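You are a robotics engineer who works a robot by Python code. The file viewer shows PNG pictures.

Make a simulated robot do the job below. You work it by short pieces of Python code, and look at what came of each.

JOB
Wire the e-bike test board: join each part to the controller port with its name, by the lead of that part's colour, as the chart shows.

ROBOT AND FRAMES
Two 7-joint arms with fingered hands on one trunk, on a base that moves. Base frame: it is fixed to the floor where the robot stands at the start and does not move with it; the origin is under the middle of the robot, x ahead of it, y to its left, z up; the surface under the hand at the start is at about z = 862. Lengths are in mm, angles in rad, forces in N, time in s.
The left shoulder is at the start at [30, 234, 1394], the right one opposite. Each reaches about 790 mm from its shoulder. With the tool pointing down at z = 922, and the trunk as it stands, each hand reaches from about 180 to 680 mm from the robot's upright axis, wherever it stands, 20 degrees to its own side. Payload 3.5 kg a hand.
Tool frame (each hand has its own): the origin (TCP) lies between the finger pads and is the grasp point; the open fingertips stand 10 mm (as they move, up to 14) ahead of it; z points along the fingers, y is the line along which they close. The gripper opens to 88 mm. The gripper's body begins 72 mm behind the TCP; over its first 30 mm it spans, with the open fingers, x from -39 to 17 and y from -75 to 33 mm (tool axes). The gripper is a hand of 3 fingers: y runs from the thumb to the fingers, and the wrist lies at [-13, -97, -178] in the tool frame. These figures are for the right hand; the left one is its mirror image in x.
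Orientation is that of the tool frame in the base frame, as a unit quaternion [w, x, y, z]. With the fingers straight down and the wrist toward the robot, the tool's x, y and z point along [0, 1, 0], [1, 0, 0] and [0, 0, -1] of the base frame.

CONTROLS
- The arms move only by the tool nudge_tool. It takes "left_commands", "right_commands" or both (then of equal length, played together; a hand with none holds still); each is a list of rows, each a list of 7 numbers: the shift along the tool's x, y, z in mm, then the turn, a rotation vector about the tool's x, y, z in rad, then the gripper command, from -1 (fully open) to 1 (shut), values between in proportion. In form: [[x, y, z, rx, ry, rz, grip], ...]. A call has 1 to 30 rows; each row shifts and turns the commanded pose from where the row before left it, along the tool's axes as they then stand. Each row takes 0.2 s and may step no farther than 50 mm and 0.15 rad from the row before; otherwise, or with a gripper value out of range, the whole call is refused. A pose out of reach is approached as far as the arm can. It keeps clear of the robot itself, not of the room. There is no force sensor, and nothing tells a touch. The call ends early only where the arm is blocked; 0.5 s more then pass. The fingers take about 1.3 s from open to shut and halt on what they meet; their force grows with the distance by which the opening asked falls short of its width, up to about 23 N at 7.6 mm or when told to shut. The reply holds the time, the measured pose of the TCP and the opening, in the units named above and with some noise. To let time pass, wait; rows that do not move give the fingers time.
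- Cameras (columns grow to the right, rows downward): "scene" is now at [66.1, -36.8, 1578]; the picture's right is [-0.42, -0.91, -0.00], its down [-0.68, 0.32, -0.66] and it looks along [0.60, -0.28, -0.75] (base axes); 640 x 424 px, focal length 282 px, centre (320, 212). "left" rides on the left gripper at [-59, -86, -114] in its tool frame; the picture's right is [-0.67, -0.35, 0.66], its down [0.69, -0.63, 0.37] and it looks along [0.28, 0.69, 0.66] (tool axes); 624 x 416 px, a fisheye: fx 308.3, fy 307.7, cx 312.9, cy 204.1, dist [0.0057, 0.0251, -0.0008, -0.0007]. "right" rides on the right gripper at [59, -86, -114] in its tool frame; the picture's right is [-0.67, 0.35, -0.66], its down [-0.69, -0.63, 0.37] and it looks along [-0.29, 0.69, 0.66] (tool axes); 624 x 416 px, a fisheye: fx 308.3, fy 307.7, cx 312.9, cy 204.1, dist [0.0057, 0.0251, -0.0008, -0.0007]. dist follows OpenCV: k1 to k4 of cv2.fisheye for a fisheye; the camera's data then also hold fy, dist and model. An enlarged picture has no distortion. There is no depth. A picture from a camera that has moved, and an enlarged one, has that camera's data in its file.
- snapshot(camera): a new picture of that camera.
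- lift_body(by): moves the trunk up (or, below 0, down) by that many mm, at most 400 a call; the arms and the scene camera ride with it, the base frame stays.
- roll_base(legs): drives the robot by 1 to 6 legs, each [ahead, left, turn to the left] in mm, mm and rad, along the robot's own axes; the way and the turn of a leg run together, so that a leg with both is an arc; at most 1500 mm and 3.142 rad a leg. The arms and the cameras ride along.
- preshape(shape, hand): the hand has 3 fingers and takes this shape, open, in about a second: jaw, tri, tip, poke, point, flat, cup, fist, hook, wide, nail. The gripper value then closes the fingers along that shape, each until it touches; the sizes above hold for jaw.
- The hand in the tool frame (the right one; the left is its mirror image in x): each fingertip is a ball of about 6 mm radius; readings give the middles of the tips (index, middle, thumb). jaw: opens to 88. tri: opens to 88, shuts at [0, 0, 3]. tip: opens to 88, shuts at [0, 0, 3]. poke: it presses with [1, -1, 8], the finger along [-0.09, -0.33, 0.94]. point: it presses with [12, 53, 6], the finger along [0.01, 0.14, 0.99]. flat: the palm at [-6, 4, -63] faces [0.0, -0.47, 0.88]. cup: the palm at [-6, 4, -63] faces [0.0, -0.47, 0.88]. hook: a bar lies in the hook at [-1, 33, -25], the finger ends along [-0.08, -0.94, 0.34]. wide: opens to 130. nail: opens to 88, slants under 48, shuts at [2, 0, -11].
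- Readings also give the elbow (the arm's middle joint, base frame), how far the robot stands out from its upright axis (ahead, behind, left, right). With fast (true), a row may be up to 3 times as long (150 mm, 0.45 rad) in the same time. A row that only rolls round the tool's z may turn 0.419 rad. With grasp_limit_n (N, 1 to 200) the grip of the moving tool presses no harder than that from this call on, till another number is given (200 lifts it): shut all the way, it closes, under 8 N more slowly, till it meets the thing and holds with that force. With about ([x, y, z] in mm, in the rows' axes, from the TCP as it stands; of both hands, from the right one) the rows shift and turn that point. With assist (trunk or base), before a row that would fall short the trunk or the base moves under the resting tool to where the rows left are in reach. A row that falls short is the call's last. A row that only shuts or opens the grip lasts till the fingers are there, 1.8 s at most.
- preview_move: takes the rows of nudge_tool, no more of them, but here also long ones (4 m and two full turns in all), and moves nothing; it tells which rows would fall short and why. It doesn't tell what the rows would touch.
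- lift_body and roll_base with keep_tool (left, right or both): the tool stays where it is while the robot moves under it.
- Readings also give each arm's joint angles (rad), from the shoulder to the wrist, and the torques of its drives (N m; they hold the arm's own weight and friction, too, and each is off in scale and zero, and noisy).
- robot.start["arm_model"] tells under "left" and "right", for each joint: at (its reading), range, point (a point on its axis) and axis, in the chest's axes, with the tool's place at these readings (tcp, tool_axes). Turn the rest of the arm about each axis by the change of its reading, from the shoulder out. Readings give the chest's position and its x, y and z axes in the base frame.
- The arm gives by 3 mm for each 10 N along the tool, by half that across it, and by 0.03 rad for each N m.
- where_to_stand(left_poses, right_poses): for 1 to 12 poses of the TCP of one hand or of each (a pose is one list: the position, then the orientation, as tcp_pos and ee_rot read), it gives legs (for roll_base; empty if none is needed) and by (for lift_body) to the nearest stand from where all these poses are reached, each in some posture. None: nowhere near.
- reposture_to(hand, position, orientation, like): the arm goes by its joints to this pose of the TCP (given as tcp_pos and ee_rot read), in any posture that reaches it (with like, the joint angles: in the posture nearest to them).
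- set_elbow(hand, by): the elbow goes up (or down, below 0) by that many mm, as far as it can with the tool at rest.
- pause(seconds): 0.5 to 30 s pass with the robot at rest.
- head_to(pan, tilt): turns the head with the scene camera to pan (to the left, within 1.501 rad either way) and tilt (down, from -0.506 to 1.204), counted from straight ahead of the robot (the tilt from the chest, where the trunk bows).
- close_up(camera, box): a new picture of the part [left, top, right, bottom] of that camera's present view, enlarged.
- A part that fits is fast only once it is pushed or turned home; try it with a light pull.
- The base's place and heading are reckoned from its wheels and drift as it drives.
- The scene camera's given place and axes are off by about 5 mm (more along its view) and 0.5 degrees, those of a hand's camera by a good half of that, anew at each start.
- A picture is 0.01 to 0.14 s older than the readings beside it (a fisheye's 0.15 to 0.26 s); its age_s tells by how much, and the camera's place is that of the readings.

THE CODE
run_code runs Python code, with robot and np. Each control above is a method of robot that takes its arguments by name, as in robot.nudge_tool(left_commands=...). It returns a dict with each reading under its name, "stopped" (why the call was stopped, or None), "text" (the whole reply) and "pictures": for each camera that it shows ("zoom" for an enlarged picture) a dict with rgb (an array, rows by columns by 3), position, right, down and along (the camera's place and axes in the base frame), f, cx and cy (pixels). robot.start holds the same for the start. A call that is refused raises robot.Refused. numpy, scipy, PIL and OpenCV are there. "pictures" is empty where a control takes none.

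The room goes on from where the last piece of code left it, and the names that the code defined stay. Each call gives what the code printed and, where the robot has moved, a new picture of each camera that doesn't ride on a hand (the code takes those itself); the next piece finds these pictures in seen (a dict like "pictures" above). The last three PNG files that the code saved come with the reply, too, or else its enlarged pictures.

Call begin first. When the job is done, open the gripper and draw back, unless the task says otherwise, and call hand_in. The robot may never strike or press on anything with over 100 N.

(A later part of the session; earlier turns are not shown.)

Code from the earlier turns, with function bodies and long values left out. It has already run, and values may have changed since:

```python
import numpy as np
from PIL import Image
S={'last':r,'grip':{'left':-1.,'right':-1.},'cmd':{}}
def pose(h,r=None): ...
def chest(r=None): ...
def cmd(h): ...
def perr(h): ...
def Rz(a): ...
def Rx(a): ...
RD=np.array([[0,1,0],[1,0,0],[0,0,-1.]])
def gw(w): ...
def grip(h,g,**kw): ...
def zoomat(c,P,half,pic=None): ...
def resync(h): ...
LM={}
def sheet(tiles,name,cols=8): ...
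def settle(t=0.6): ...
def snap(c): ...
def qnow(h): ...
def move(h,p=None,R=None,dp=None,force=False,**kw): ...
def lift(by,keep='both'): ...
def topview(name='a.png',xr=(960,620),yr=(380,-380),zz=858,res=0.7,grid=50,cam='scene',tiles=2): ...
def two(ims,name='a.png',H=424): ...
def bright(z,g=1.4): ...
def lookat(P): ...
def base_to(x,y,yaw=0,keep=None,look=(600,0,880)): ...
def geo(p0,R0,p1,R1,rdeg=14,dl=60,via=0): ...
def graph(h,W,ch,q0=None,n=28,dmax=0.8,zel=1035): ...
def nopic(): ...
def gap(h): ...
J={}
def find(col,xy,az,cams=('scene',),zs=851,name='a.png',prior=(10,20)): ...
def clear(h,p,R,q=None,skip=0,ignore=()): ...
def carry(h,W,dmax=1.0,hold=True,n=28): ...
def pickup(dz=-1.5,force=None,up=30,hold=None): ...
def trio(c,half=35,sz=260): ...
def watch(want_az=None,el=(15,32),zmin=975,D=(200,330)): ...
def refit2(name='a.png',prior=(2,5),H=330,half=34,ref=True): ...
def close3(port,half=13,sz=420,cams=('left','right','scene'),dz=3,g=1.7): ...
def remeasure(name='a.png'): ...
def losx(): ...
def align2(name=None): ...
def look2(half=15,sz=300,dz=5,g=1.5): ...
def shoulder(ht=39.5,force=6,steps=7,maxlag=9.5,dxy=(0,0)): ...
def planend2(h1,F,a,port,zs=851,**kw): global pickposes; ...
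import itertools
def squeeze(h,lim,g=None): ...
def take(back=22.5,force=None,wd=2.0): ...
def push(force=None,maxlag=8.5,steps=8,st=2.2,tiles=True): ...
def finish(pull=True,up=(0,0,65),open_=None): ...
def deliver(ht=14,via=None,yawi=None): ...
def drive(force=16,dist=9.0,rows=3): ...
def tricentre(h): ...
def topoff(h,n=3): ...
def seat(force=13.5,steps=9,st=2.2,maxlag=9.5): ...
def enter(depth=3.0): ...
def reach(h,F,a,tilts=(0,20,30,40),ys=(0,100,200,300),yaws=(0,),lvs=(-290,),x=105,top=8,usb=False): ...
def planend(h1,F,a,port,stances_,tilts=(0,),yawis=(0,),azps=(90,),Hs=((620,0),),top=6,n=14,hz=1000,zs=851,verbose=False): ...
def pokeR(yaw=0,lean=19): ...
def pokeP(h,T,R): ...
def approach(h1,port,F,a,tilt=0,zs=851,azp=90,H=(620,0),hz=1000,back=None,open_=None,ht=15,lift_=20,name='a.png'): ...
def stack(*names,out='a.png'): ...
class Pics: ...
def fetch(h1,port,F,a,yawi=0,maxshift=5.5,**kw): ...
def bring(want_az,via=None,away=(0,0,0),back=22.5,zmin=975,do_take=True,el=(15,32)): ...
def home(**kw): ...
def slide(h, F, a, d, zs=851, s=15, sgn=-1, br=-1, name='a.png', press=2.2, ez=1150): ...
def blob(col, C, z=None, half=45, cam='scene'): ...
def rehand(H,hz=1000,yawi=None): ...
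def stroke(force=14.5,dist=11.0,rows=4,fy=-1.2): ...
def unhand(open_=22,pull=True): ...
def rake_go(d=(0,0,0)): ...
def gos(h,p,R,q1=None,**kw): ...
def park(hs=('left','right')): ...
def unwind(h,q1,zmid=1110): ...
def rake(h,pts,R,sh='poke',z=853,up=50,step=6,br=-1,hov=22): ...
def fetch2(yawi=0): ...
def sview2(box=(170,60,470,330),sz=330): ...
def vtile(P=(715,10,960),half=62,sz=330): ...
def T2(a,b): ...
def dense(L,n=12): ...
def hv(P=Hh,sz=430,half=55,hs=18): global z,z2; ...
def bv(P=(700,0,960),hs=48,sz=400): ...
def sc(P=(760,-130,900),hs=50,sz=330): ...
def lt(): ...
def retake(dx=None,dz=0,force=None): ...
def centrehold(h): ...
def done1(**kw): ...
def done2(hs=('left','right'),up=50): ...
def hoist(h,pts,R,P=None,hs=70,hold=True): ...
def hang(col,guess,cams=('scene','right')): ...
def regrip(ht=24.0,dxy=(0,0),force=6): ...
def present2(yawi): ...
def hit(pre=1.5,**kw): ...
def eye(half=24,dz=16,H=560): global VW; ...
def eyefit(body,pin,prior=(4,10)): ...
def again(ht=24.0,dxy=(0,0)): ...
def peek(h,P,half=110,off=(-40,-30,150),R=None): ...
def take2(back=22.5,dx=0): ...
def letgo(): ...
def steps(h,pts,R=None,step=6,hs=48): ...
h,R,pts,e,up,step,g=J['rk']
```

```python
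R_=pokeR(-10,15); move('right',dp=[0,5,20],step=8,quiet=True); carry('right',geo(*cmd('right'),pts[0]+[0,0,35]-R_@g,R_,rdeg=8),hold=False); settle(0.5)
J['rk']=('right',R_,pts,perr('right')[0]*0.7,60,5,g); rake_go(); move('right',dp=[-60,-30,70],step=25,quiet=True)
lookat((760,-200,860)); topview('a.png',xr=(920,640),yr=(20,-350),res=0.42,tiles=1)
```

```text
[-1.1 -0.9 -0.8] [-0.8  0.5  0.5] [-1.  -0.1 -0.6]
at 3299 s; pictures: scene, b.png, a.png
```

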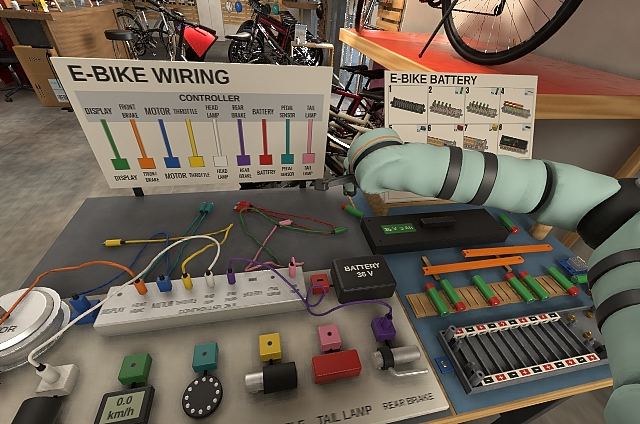

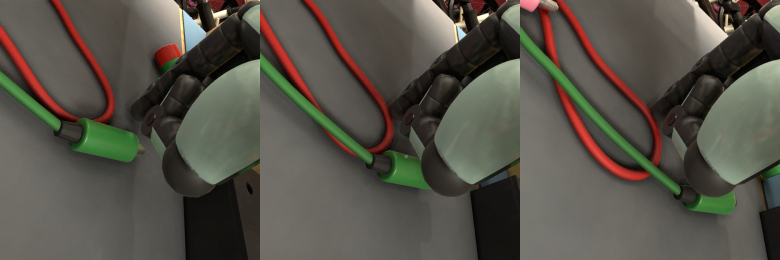

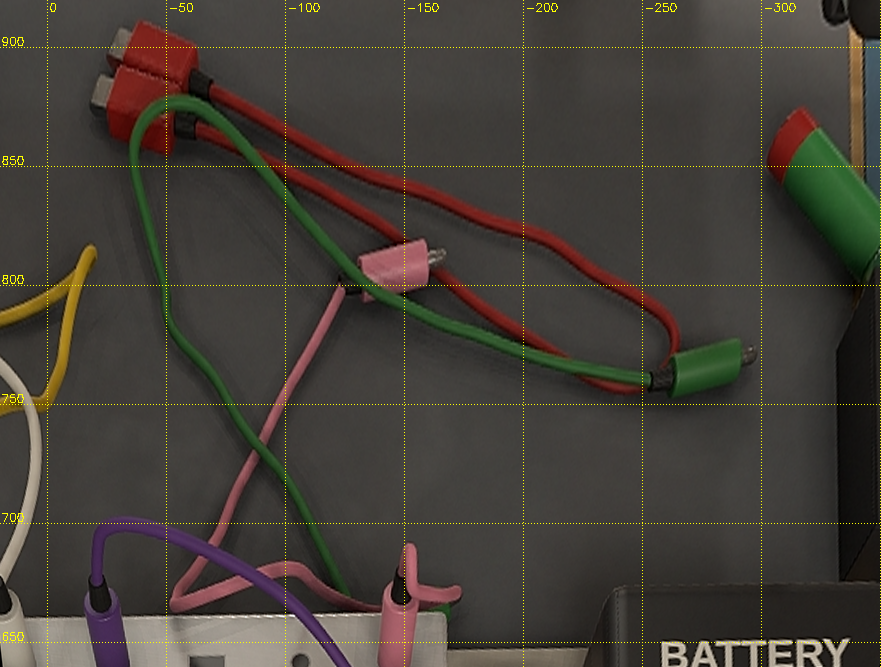

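```python
F,a,w=find('green',(764,-277),-75)
planend('right',F,a,'c_green',[(85,-100,10,-260)],tilts=(0,15),yawis=(0,),azps=(90,),Hs=((660,-100),),top=2,verbose=True)
PC=Pics(); PC.add(); d=approach('right','c_green',F,a,H=(660,150),back=8.5,open_=22) if False else None
park(('right',)); d=approach('right','c_green',F,a,H=(660,-100),back=8.5,open_=22); PC.add(); PC.L.append(zoomat('right',J['F'],100)['rgb']); PC.done(H=330)
```

```text
green front [ 769.34 -288.48  857.81] az -74.7 el 0.0 w [ 0.96  0.26 -0.  ]
0 bad []
1.3 (85, -100, 10, -260) tilt 15 azp 90 (660, -100) yawi 0 0.8 0.5 [ 1.5  1.2 -1.1  1.1] [ 1.1 -0.9  2.1] [ 1.6  1.4 -0.9  1.7] [ 1.9  1.4 -1.4  1.5]
1.4 (85, -100, 10, -260) tilt 0 azp 90 (660, -100) yawi 0 0.9 0.5 [ 1.5  1.4 -0.9  1. ] [ 1.1 -0.9  2.1] [ 1.6  1.4 -0.9  1.7] [ 1.9  1.4 -1.4  1.5]
clear [('nb_pack', 16), ('batt', 46), ('p_red', 74)] q [ 1.4  1.2 -1.3  1.5  1.4 -0.9  1. ]
green front [ 768.09 -288.09  857.81] az -74.8 el 0.0 w [0.97 0.26 0.  ]
shift [-1.3  0.4  0. ] score 130
at 3312 s; pictures: scene, c.png
```

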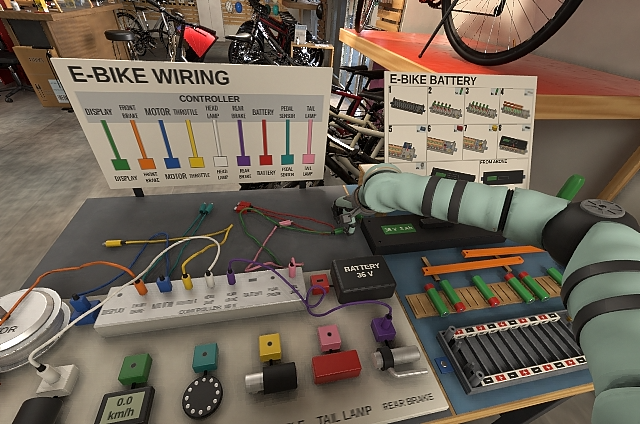

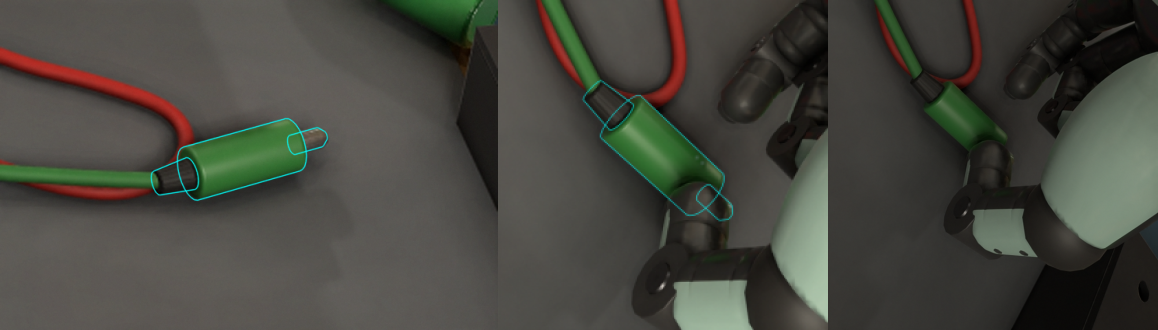

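```python
PC=Pics(); ok=pickup(); PC.add(); assert ok
Rh=Rz(15)@RD; p0,R0=cmd('right')
carry('right',geo(p0,R0,p0+[0,10,90],R0,dl=45)); carry('right',geo(*cmd('right'),np.array([755,-140,1125.]),Rh,dl=50)); print(gap('right'),qnow('right'))
T=[]; P_=(700,-120,900)
for by in (120,55,45,35):
    lift(by,keep=None); resync('right'); lookat(P_); T.append(sc(P_,hs=42,sz=300)); print(pose('right')[0],gap('right'))
sheet(T,'a.png',2); PC.add(); PC.done(H=420)
```

```text
tips z [855.9 883.5 855.9] gap 19.1 [[5.0, 8.2, -11.5], [-7.3, -2.4, -48.9], [1.8, -10.9, -12.0]]
18.8 [ 1.99  0.97 -1.27  1.3   1.91 -1.59  1.18]
lift None [-301.0, 154.0] False
[ 753.9  -140.13 1245.5 ] 18.8
lift None [-356.0, 99.0] False
[ 756.12 -140.39 1300.3 ] 18.8
lift None [-401.0, 54.0] False
[ 754.69 -140.27 1345.2 ] 18.8
lift None [-436.0, 19.0] False
[ 755.53 -139.65 1380.2 ] 18.8
at 3338 s; pictures: scene, c.png
```

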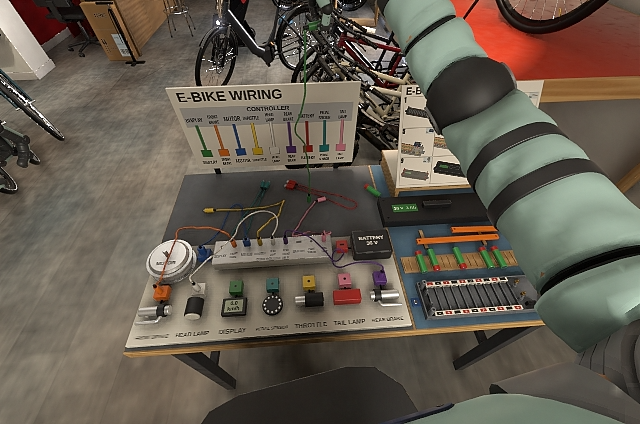

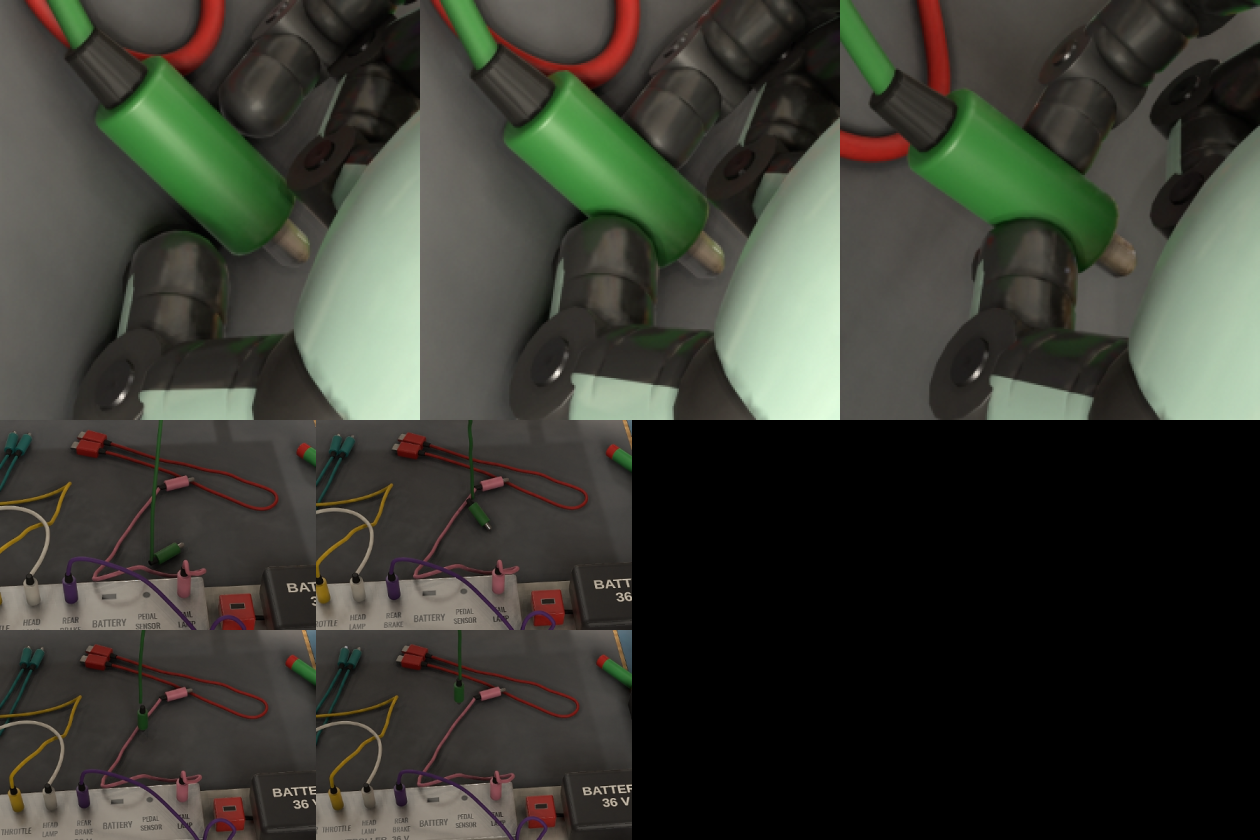

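```python
carry('right',geo(*cmd('right'),np.array([738,-140,1425.]),Rh,dl=25)); base_to(85,283,10,look=(620,150,880)); resync('right'); lookat((720,270,930)); settle(4.0)
z=zoomat('scene',(725,270,930),36); r=snap('right'); z2=zoomat('right',(725,270,930),45,r); two([bright(z,1.4),bright(z2,1.4)],'a.png',H=520); s1=z['rgb'].shape[0]/520; s2=z2['rgb'].shape[0]/520; print(gap('right'),pose('right')[0])
```

```text
reloc shift [ 2.42 -1.99] deg 0.14 res [0.68 0.52 0.21 0.23 0.13]
stance [ 89.7 279.7   9.5 -13. ]
19.1 [ 743.61  237.32 1424.6 ]
at 3353 s; pictures: scene, a.png
```

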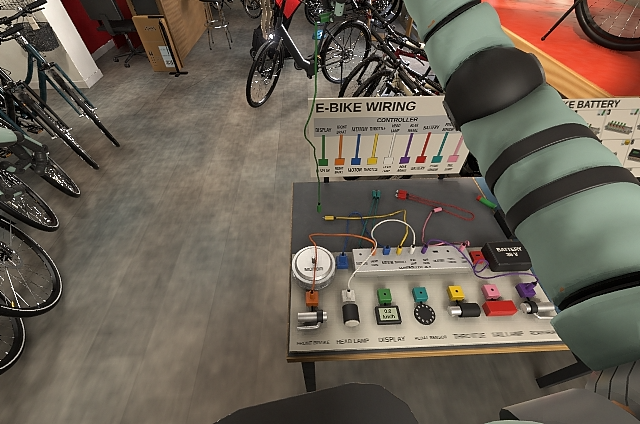

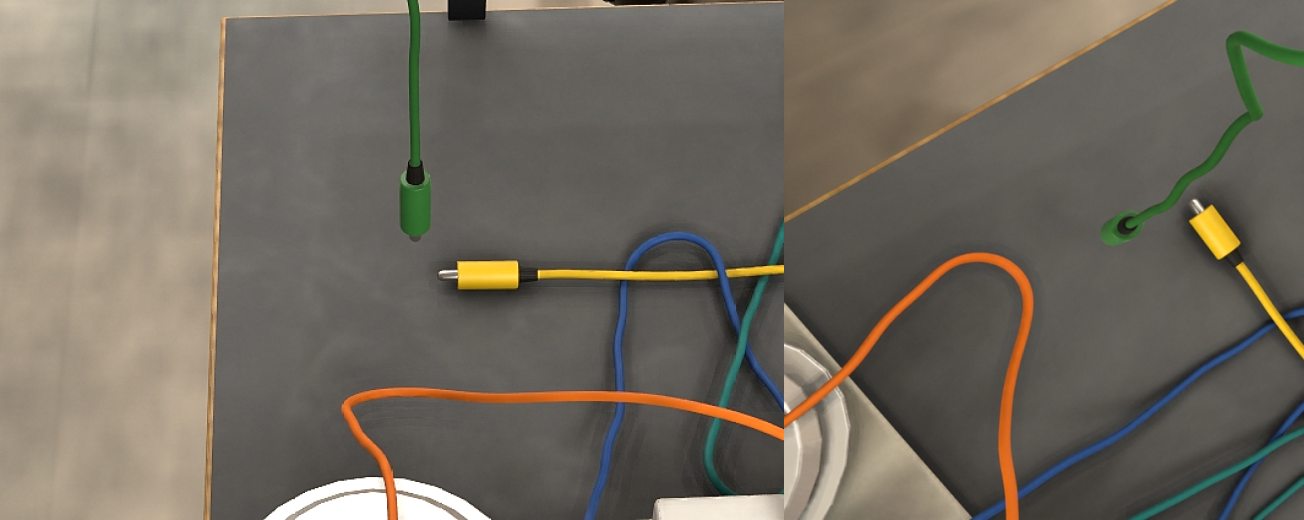

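```python
Pt=T2((415,234),(1112,235))[0]; o=Pt-pose('right')[0]; print(Pt,o)
p1=np.array([732,285,0])-o; zt=860-o[2]; PC=Pics(); P_=(735,240,890)
carry('right',geo(*cmd('right'),np.array([p1[0],p1[1],zt+20]),Rh,dl=20)); settle(2.5)
hoist('right',[(p1[0],p1[1],zt-4),(p1[0],p1[1]-28,zt-22),(p1[0]-5,p1[1]-90,zt-60),(p1[0]-15,p1[1]-160,zt-130)],Rh,P=P_,hs=40); PC.add(); PC.done(H=420); print(pose('right')[0])
```

```text
[729.97 260.24 942.58] [ -13.64   22.92 -482.02]
gap 19.1 [ 0.92  0.74 -0.32  1.41  1.33 -1.77  0.86]
[ 730.13  102.77 1211.9 ]
at 3368 s; pictures: scene, c.png
```

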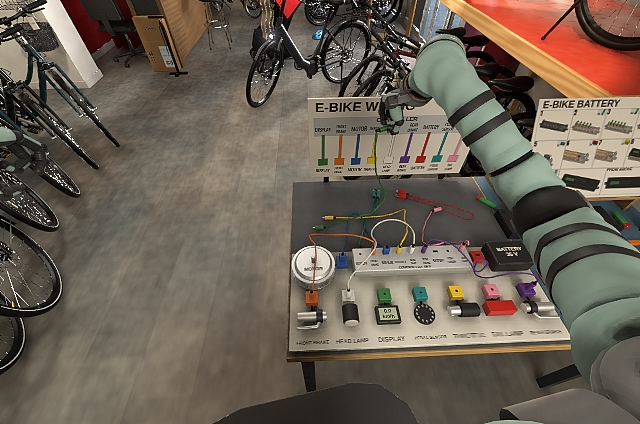

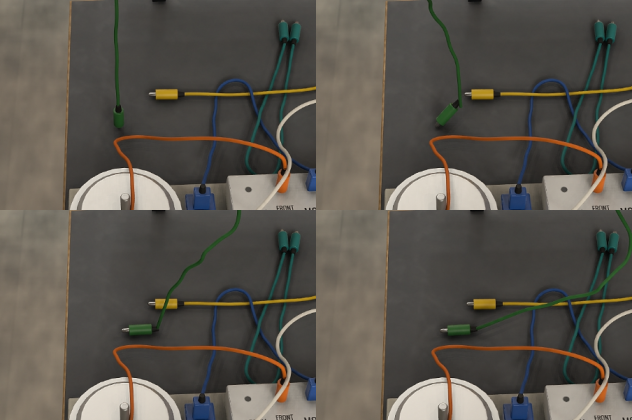

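```python
planend('right',np.array([730,100,858.]),np.array([0,-1.,0]),'c_green',[(x_,y_,yw,-250) for x_ in (50,85) for y_ in (120,200) for yw in (0,10)],tilts=(0,),yawis=(0,-30),azps=(90,),Hs=((680,170),),top=5,hz=1045)
lift(-235,keep='right'); print(qnow('right'),gap('right'),pose('right')[0]); resync('left'); nopic()
```

```text
0 bad 
0.8 (50, 200, 10, -250) tilt 0 azp 90 (680, 170) yawi -30 0.4 0.4 [ 1.4  1.3 -1.1  1.6] [ 1.4 -0.5  1.8] [ 1.3  1.7 -0.7  1.5] [ 1.3  1.4 -1.1  1.1]
0.9 (50, 120, 10, -250) tilt 0 azp 90 (680, 170) yawi -30 0.5 0.4 [ 1.3  1.3 -1.1  1.7] [ 1.3 -0.6  2.1] [ 1.3  1.8 -0.7  1.3] [ 1.5  1.4 -1.1  1.1]
0.9 (50, 200, 0, -250) tilt 0 azp 90 (680, 170) yawi -30 0.4 0.5 [ 1.1  1.4 -1.   1.4] [ 1.6 -0.5  1.6] [ 1.5  1.5 -0.7  1.7] [ 1.6  1.4 -1.2  1.3]
0.9 (85, 200, 10, -250) tilt 0 azp 90 (680, 170) yawi -30 0.4 0.5 [ 1.6  1.2 -1.3  1.7] [ 1.3 -0.7  1.9] [ 1.5  1.5 -0.7  1.7] [ 1.5  1.4 -1.2  1.3]
1.0 (50, 120, 0, -250) tilt 0 azp 90 (680, 170) yawi -30 0.5 0.5 [ 0.9  1.4 -1.1  1.5] [ 1.4 -0.5  1.8] [ 1.6  1.7 -0.7  1.5] [ 1.7  1.4 -1.2  1.2]
lift None [-201.0, 254.0] False
[ 1.61  0.97 -0.36  1.32  1.93 -2.37  1.24] 19.1 [ 730.18  101.73 1212.5 ]
at 3373 s; pictures: scene, a.png
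```

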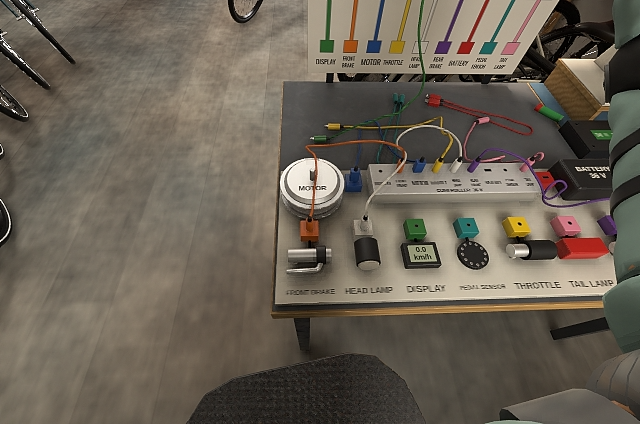

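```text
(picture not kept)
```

```python
base_to(55,200,10,keep='right',look=(620,150,890)); resync('right'); J['Hc']=np.array([685,130,1045.]); present2(-30)
```

```text
reloc shift [-0.01  0.92] deg 0.03 res [0.49 0.42 0.36 0.25 0.3 ]
stance [  55.2  203.5    9.7 -248. ]
held [ -6.   -0.7 -14. ] [-0.98 -0.03 -0.2 ] | a [-0.03 -0.83 -0.55] tip-port [ 76.2 111.6 138.8]  ties [None, None]
pinch 8.5 behind front, outward -0.4, pivot -11.7 deg, gap 18.4
take posture [ 1.6  0.4 -1.1  1.2  1.5 -0.7  1.4] [('plug_c_orange', 126), ('shaft', 134), ('plug_c_blue', 135)]
h2 camera says [ 0.9 -0.1 -0.2] [ 0.04  0.01 -0.02]
at 3396 s; pictures: scene, c.png
```

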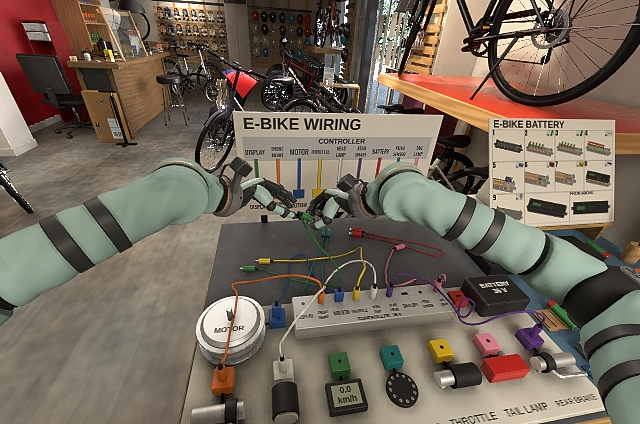

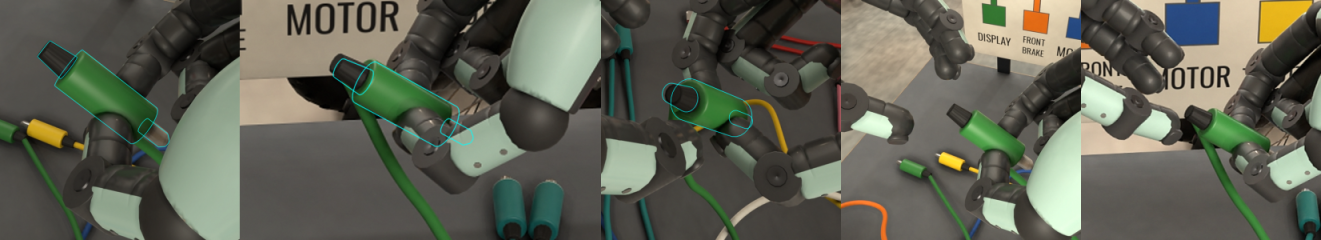

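```python
take2(); Image.fromarray(trio(J['seen'][0]-20*J['seen'][1],sz=380,half=40)).save('a.png')
```

```text
[[-7.3, 7.6, 3.8], [6.9, 6.4, 3.2], [-0.8, -12.2, 3.0]] gap 19.2 w 4.8
centre [-0.9 -1.2  3.3]
at 3401 s; pictures: scene, b.png, a.png
```

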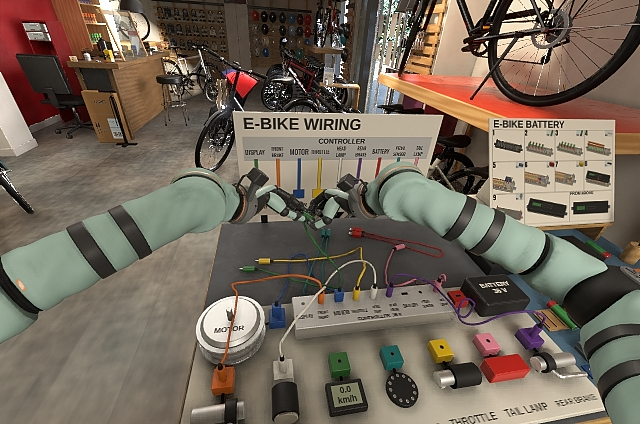

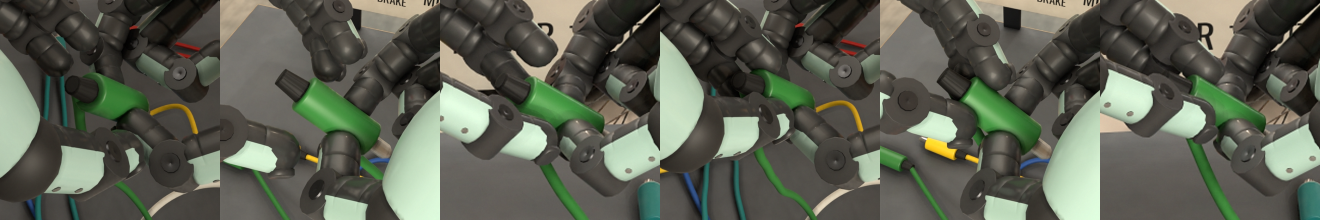

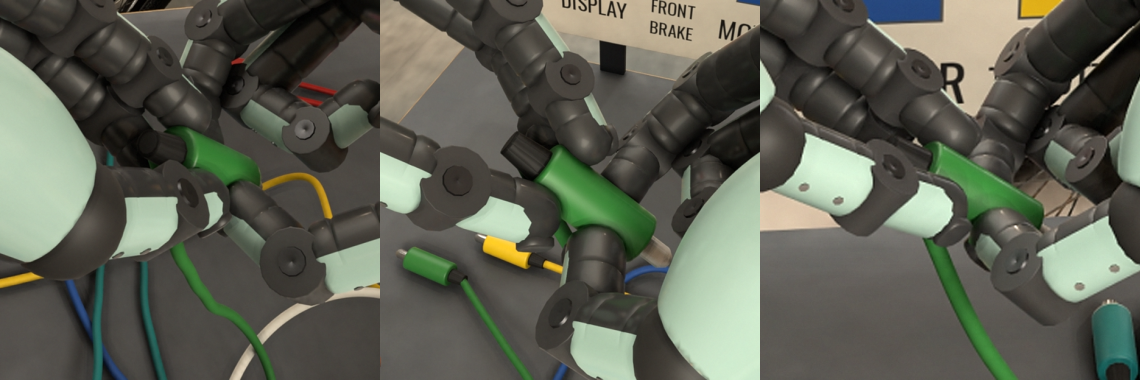

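```python
PC=Pics(); letgo(); assert gap('left')>15
move('right',dp=(-10,-60,30),step=25,quiet=True); deliver(via=[(625,165,1040)]); watch(want_az=225,el=(20,38)); lookat(LM['c_green']); refit2(prior=(4,10),H=380,half=40); PC.add(); PC.done(H=380); print(S['last']['left_fingertips'])
```

```text
held [-3.7 -1.4 27.3] [ 0.02 -0.01  1.  ] | a [-0.04 -0.82 -0.57] tip-port [ 75.1 109.3 140.8]  ties [None, None]
clear at seat [('plug_c_orange', 15), ('plug_p_blue', 24), ('plug_c_blue', 41)]
observer right [671.  41. 986.] view from [-0.34 -0.77  0.55] dist 214 55
held [-0.1  1.1 26.2] [0.05 0.02 1.  ] | lean [2.5 0.7] tip-port [ 3.   1.3 16.2]  ties [[-0.1, -0.7, -0.1], [1.9, -0.3, 0.7]]
[[-6.9, 9.1, 3.7], [7.7, 2.9, 3.7], [0.2, -11.7, 3.0]]
at 3418 s; pictures: scene, c.png
```

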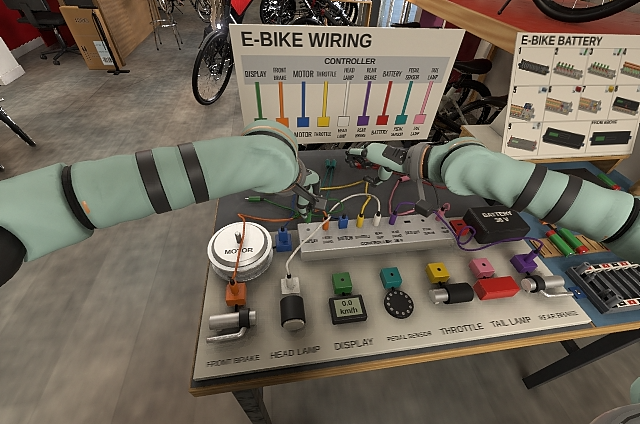

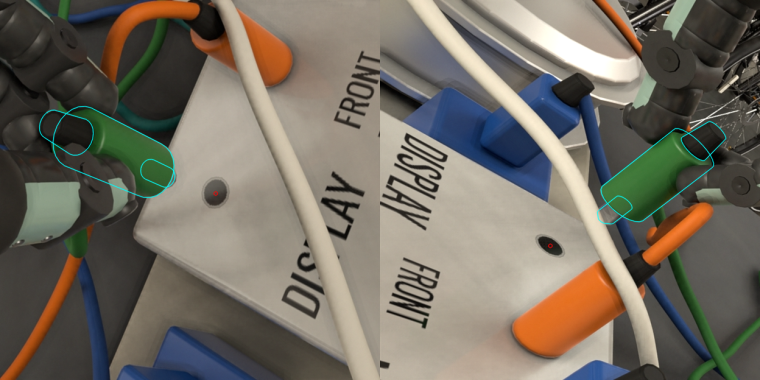

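```python
PC=Pics(); align2(); PC.L.append(look2(sz=260)); enter(3.0); PC.L.append(look2(sz=260)); print(S['last']['left_fingertips']); PC.done(H=260)
```

```text
left at [608.83 147.58 939.  ] w 2.6 q [ 1.71  0.35 -1.3   1.36  1.49 -1.22  1.13] elbow [ 401.  466. 1133.]
held [-0.5 -0.6 26.1] [0.06 0.03 1.  ] | lean [1.  0.5] tip-port [0.7 0.1 5.7]  ties [None, [1.9, -0.3, 0.7]]
left at [606.99 147.67 934.2 ] w 2.6 q [ 1.71  0.34 -1.3   1.34  1.51 -1.21  1.11] elbow [ 400.  468. 1129.]
held [ 0.   1.1 24.6] [0.06 0.03 1.  ] | lean [-0.1  0.3] tip-port [ 0.1 -0.2  2.7]  ties [None, [1.9, -0.2, 0.9]]
entered: lag [-0.09  0.02  1.86]
[[-6.9, 9.1, 3.7], [7.7, 2.9, 3.7], [0.2, -11.7, 3.0]]
at 3425 s; pictures: scene, c.png
```

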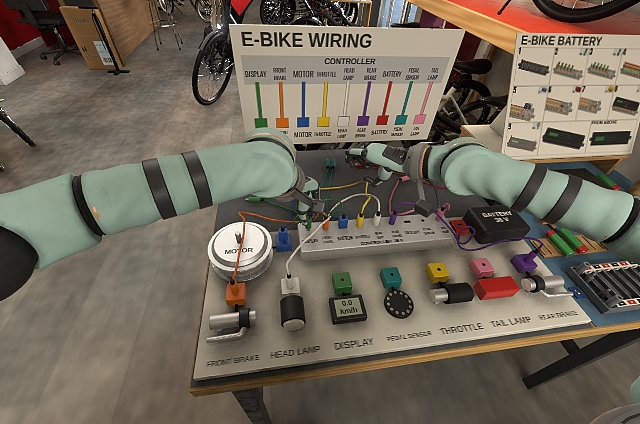

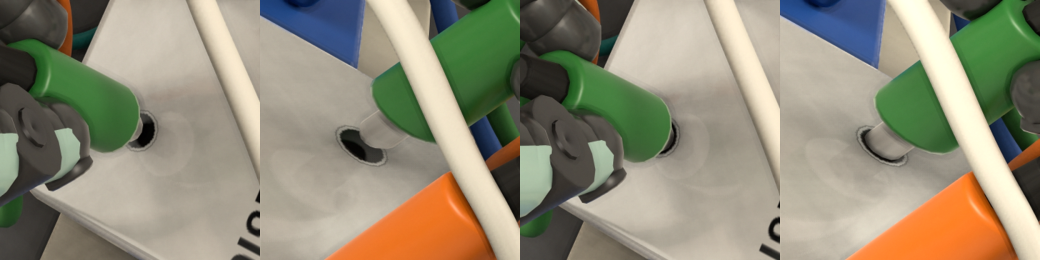

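```python
hit(pre=1.0,force=13.5)
```

```text
height 22.8 lag 4.1 top [2.1 1.5] [[-8.5, 7.4, 3.2], [9.3, 1.1, 1.2], [0.7, -8.1, 2.0]]
at 3428 s; pictures: scene, a.png
```

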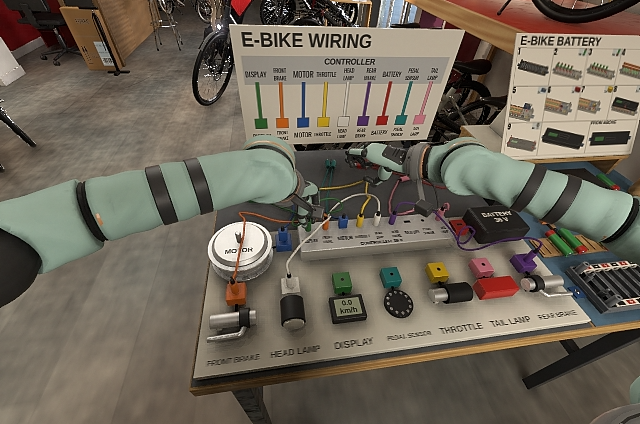

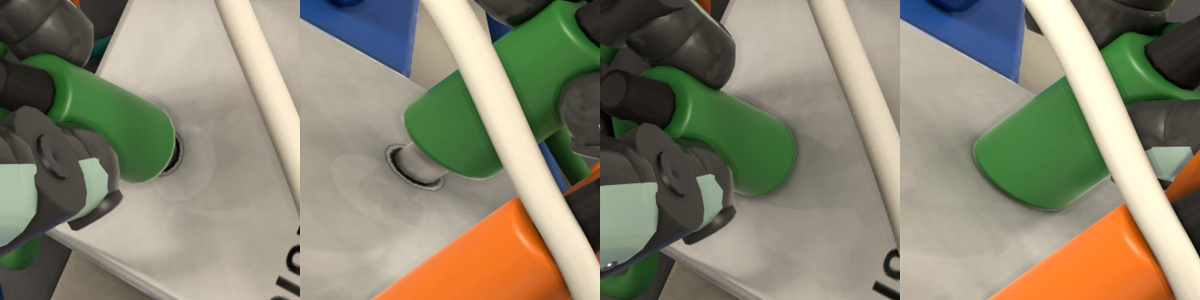

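```python
PC=Pics(); again(); PC.add(); done1(); PC.add(); PC.done(H=260)
```

```text
regrip [[-7.7, 7.6, 3.7], [6.8, 5.5, 4.0], [-0.1, -11.8, 3.3]] [-1.5 -1.2  3.7] gap 18.4
['23.3/1.5', '23.9/4.3', '22.8/5.4', '22.9/7.7'] [[-9.6, 4.6, 2.5], [6.8, 4.8, 2.9], [0.0, -11.0, 1.4]]
pull lag -0.8
front over the socket 0.1, off [ 1.6 -0.1] lean [0.5 0.7]
d 0.07844474478929442
at 3447 s; pictures: scene, c.png
```

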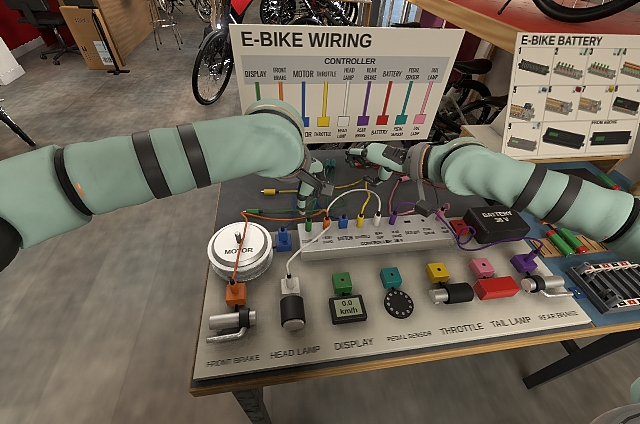

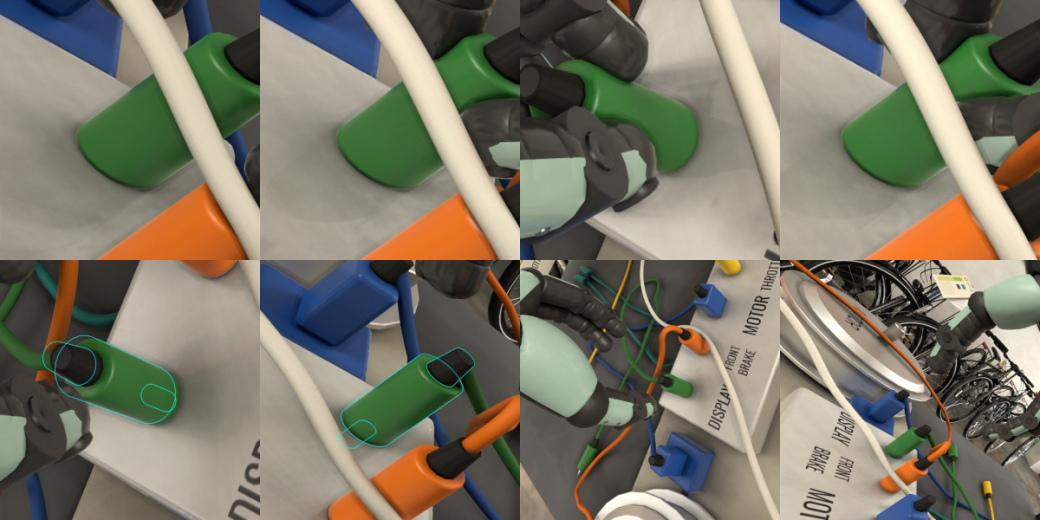

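```python
done2(); base_to(75,190,0,look=(620,150,880)); lookat((720,150,870)); topview('a.png',xr=(920,470),yr=(360,-120),res=0.46,tiles=2)
```

```text
11 ['c_blue', 'c_green', 'c_orange', 'c_pink', 'c_purple', 'c_white', 'c_yellow', 'p_blue', 'p_orange', 'p_purple', 'p_white']
reloc shift [-0.27 -0.14] deg -0.07 res [0.52 0.52 0.25 0.24 0.32]
stance [  77.4  186.    -0.1 -246. ]
at 3464 s; pictures: scene, a.png
```

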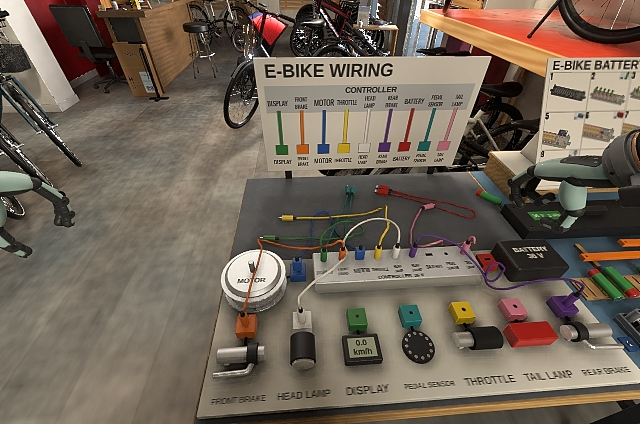

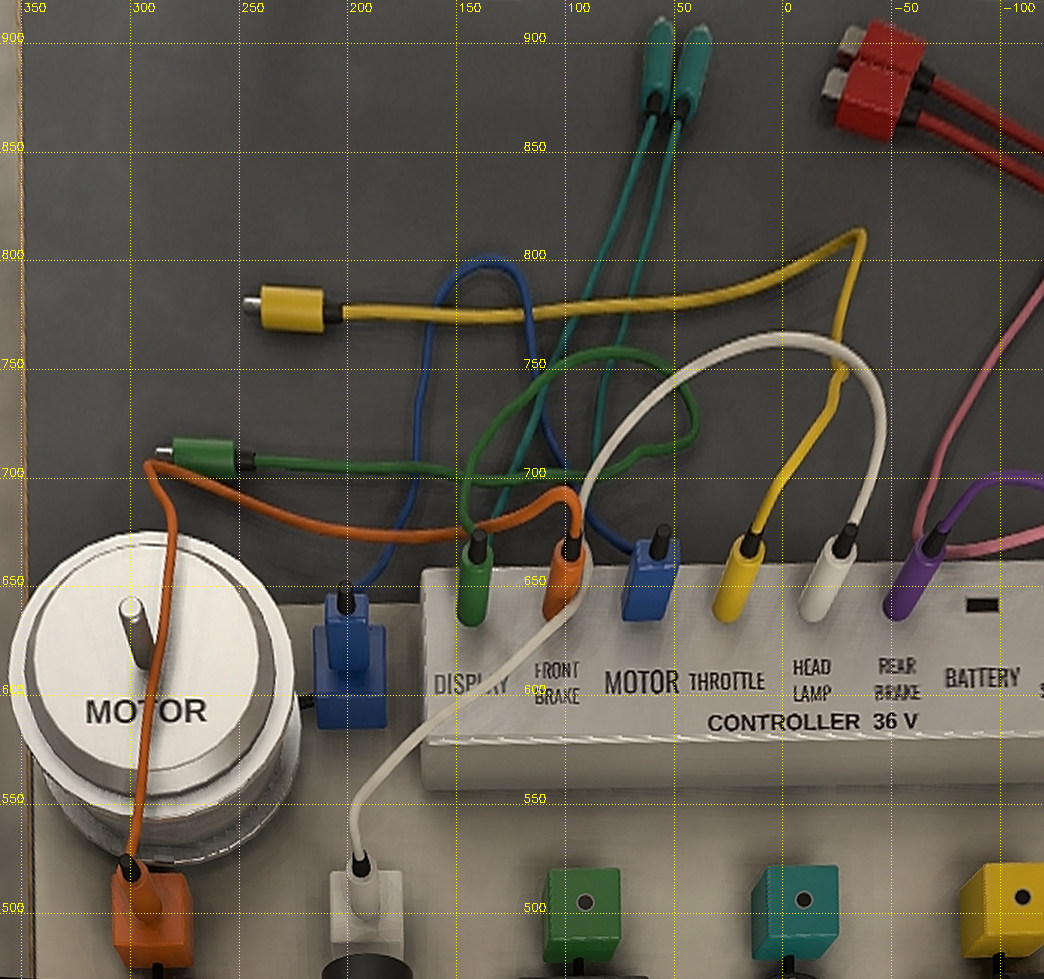

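```python
F,a,w=find('green',(709,266),87)
planend('left',F,a,'p_green',[(20,y_,0,-250) for y_ in (0,40,80)],tilts=(0,),yawis=(30,0),azps=(90,),Hs=((490,50),),top=4,hz=1010)
d=approach('left','p_green',F,a,H=(490,50),hz=1010,open_=21,ht=30); print(d)
two([np.array(Image.open('a.png')),zoomat('left',J['F'],110)['rgb'],zoomat('scene',J['F'],25)['rgb']],'a.png',H=360)
```

```text
green front [710.61 279.69 857.83] az 85.8 el 0.1 w [-1.    0.07  0.  ]
0 bad 
3.7 (20, 0, 0, -250) tilt 0 azp 90 (490, 50) yawi 30 2.0 1.7 [ 1.1  1.5 -0.9  0.9] [ 1.1 -1.   2.2] [ 2.2  1.1 -1.2  2.4] [ 1.8  1.3 -1.4  1.7]
4.0 (20, 0, 0, -250) tilt 0 azp 90 (490, 50) yawi 0 2.0 2.0 [ 1.1  1.5 -0.9  0.9] [ 1.1 -1.   2.2] [ 2.2  1.1 -1.2  2.4] [ 1.7  1.5 -1.9  2.4]
4.0 (20, 40, 0, -250) tilt 0 azp 90 (490, 50) yawi 30 1.5 2.5 [ 1.2  1.4 -0.9  1. ] [ 1.1 -1.1  2.3] [ 2.3  1.1 -1.1  2.3] [ 1.9  1.3 -1.4  1.7]
4.3 (20, 80, 0, -250) tilt 0 azp 90 (490, 50) yawi 30 1.1 3.2 [ 1.2  1.3 -1.   1.1] [ 1.  -1.2  2.4] [ 2.3  1.2 -1.1  2.1] [ 2.   1.3 -1.4  1.6]
clear [('motor', 3), ('plug_p_blue', 18), ('shaft', 29)] q [ 1.5  0.7 -1.4  1.4  1.2 -1.2  1.5]
green front [711.25 279.48 857.82] az 85.8 el 0.0 w [-1.    0.07  0.  ]
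shift [ 0.6 -0.2 -0. ] score 170
0.6830686205396101
at 3474 s; pictures: scene, a.png
```

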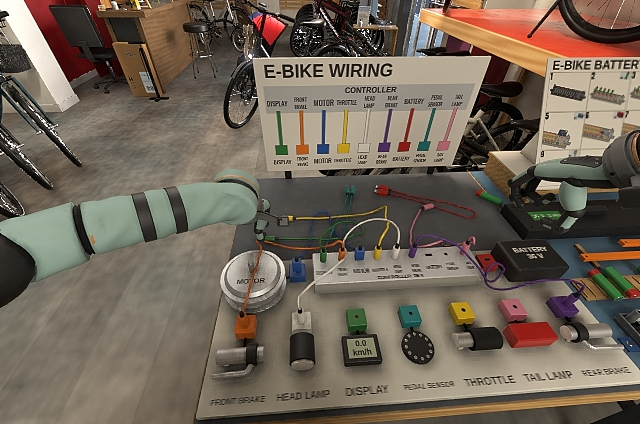

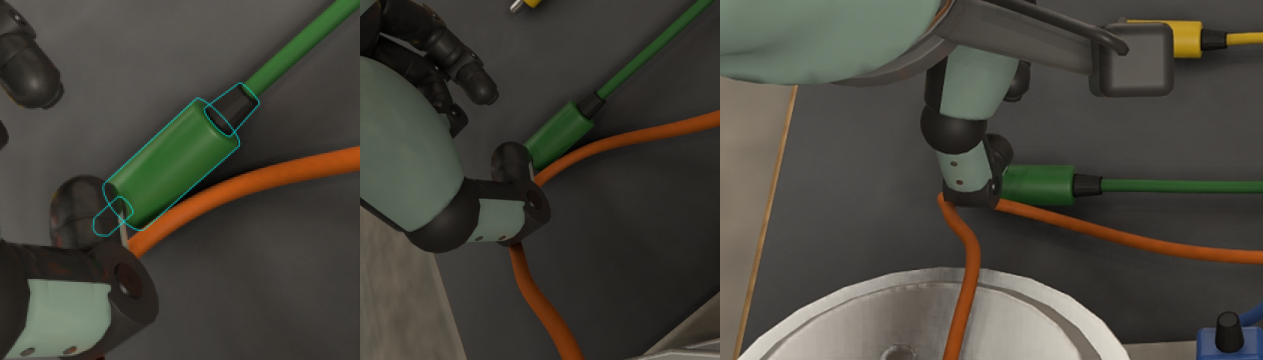

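```python
move('left',dp=[10,0,90],step=20,quiet=True,force=True); park(('left',)); base_to(88,20,-20,look=(620,100,880)); lookat((779,226,858))
F,a,w=find('yellow',(779,226),88)
planend('left',F,a,'p_yellow',[(20,y_,0,-250) for y_ in (-100,-160,-220)],tilts=(35,),yawis=(30,),azps=(90,),Hs=((490,-140),),top=4,hz=1010,verbose=True)
PC=Pics(); d=approach('left','p_yellow',F,a,H=(600,50),hz=1010); PC.add(); assert d<5
ok=pickup(); PC.add(); PC.done(); print(ok)
```

```text
reloc shift [-0.81  0.82] deg -0.27 res [0.08 0.13 0.1  0.06 0.02]
stance [  87.2   22.6  -20.  -246. ]
yellow front [778.43 239.78 857.9 ] az 86.4 el 0.3 w [-1.    0.06  0.  ]
2 bad [(20, -160, 0, 35, 90, (490, -140), 'h1', ('unreachable', 0)), (20, -220, 0, 35, 90, (490, -140), 'h1', ('unreachable', 0))]
6.2 (20, -100, 0, -250) tilt 35 azp 90 (490, -140) yawi 30 2.8 3.4 [ 0.4  1.3 -0.9  0.6] [ 1.  -1.1  2.6] [ 2.3  1.2 -1.1  2.1] [ 2.   1.3 -1.4  1.6]
clear [('shaft', 57), ('plug_c_green', 57), ('motor', 59)] q [ 0.9  1.4 -0.9  1.6  1.2 -1.   1.2]
yellow front [778.7  239.62 857.93] az 85.5 el 0.1 w [-1.    0.08  0.  ]
shift [ 0.3 -0.2  0. ] score 176
tips z [856.6 884.9 856.8] gap 20.4 [[-4.0, 7.7, -11.1], [7.0, -2.7, -48.6], [-1.6, -12.7, -11.7]]
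True
at 3500 s; pictures: scene, c.png
```

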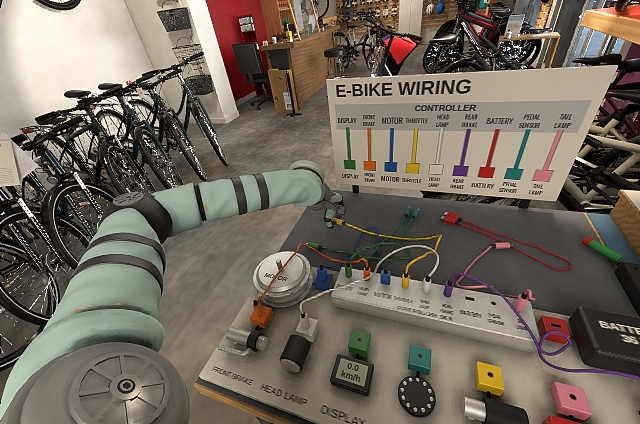

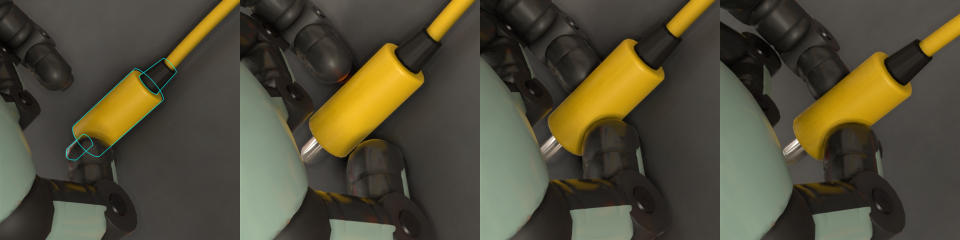

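```python
Rh=cmd('left')[1]; lookat((760,100,890))
hoist('left',[(825,215,895),(838,195,950),(815,160,1040),(760,110,1150)],Rh,P=(740,90,910),hs=62)
```

```text
gap 19.5 [ 1.73  1.27 -0.95  1.51  1.89 -1.94  1.49]
at 3513 s; pictures: scene, a.png
```

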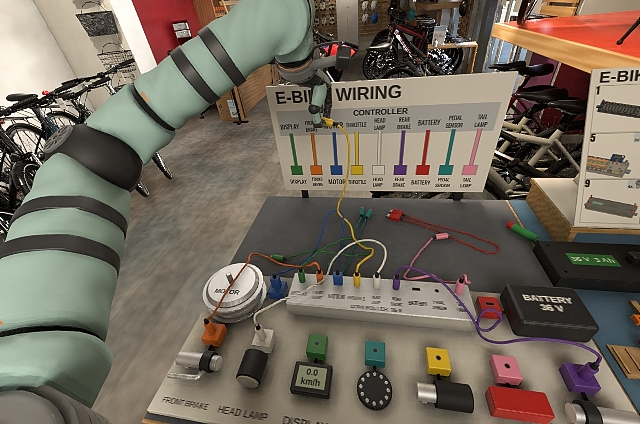

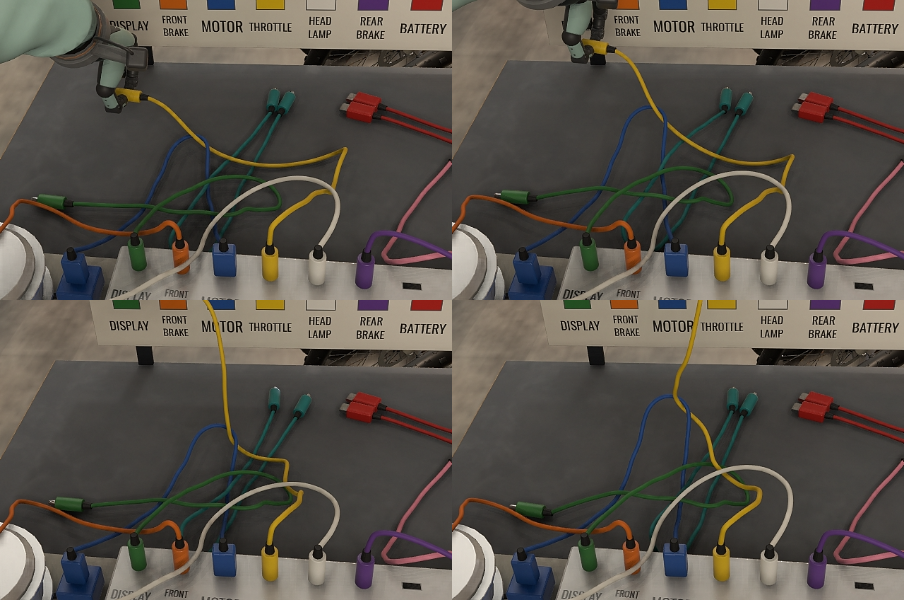

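```python
lookat((680,60,920)); Rh2=Rz(-5)@Rx(-20)@RD
hoist('left',[(700,40,1140),(650,-10,1120),(600,-50,1090),(565,-75,1060)],Rh2,P=(690,90,920),hs=68)
```

```text
gap 19.5 [ 1.68  1.06 -1.08  2.2   1.7  -1.82  2.47]
at 3526 s; pictures: scene, a.png
```

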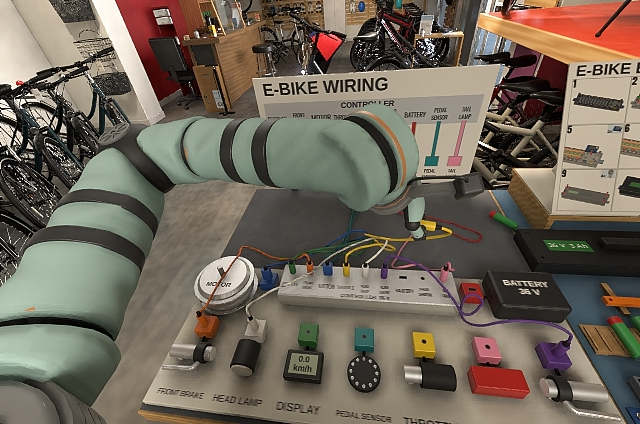

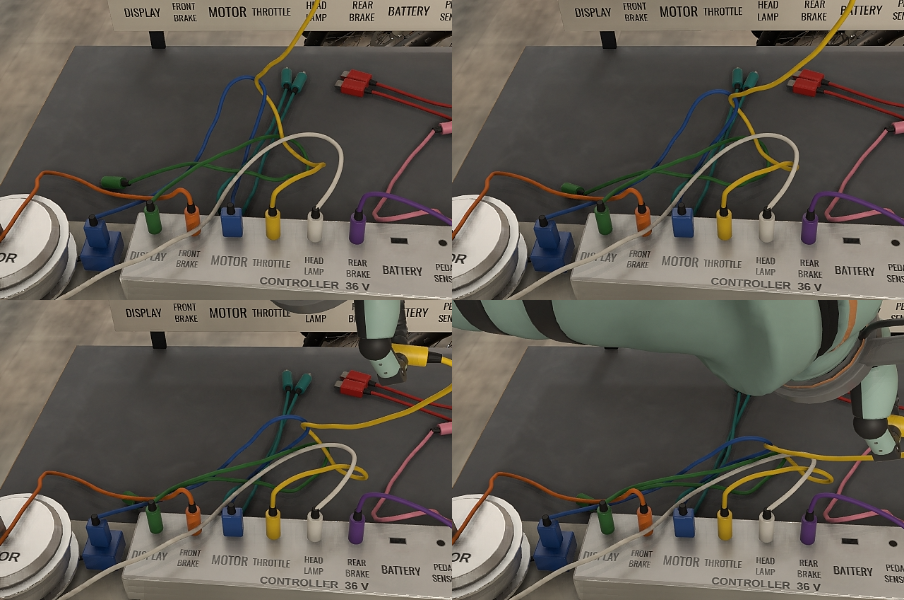

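```python
planend('left',np.array([600,-70,858.]),np.array([0,1.,0]),'p_yellow',[(x_,y_,0,-246) for x_ in (0,20) for y_ in (-120,-170,-220)],tilts=(0,),yawis=(30,),azps=(90,),Hs=((540,-110),),top=4,hz=1040)
base_to(15,-165,0,keep='left',look=(580,-60,900)); resync('left'); print(pose('left')[0],qnow('left'),gap('left'))
J['Hc']=np.array([540,-110,1040.]); present2(30)
```

```text
0 bad 
1.1 (0, -220, 0, -246) tilt 0 azp 90 (540, -110) yawi 30 0.5 0.6 [ 1.6  1.2 -1.1  1.7] [ 1.3 -0.5  1.8] [ 1.8  1.2 -0.9  2.3] [ 1.6  1.3 -1.4  1.6]
1.1 (20, -220, 0, -246) tilt 0 azp 90 (540, -110) yawi 30 0.5 0.6 [ 1.7  1.2 -1.2  1.8] [ 1.2 -0.5  1.9] [ 1.9  1.2 -1.   2.4] [ 1.7  1.3 -1.4  1.7]
1.2 (0, -170, 0, -246) tilt 0 azp 90 (540, -110) yawi 30 0.6 0.6 [ 1.6  1.2 -1.2  1.8] [ 1.2 -0.5  2.1] [ 1.9  1.2 -0.9  2.2] [ 1.8  1.3 -1.4  1.6]
1.3 (0, -120, 0, -246) tilt 0 azp 90 (540, -110) yawi 30 0.6 0.7 [ 1.5  1.2 -1.2  1.9] [ 1.2 -0.8  2.1] [ 2.   1.3 -1.   2. ] [ 1.9  1.3 -1.3  1.6]
reloc shift [1.04 1.23] deg -0.01 res [0.45 0.54 0.26 0.17 0.29]
stance [  13.8 -166.5    0.4 -245. ]
[ 564.71  -73.47 1060.8 ] [ 1.52  1.07 -0.94  1.89  1.67 -1.45  1.64] 19.7
held [  5.2   0.8 -16.5] [ 0.81  0.03 -0.59] | a [ 0.03  0.99 -0.15] tip-port [-65.  -94.5 138.7]  ties [None, None]
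pinch 10.0 behind front, outward -0.3, pivot -36.2 deg, gap 18.8
take posture [ 1.2  0.9 -1.1  2.   0.3 -0.5  2.8] [('plug_p_purple', 86), ('plug_c_pink', 101), ('part_purple', 111)]
h2 camera says [-2.   0.6 -1.4] [0.05 0.01 0.07]
at 3559 s; pictures: scene, c.png
```

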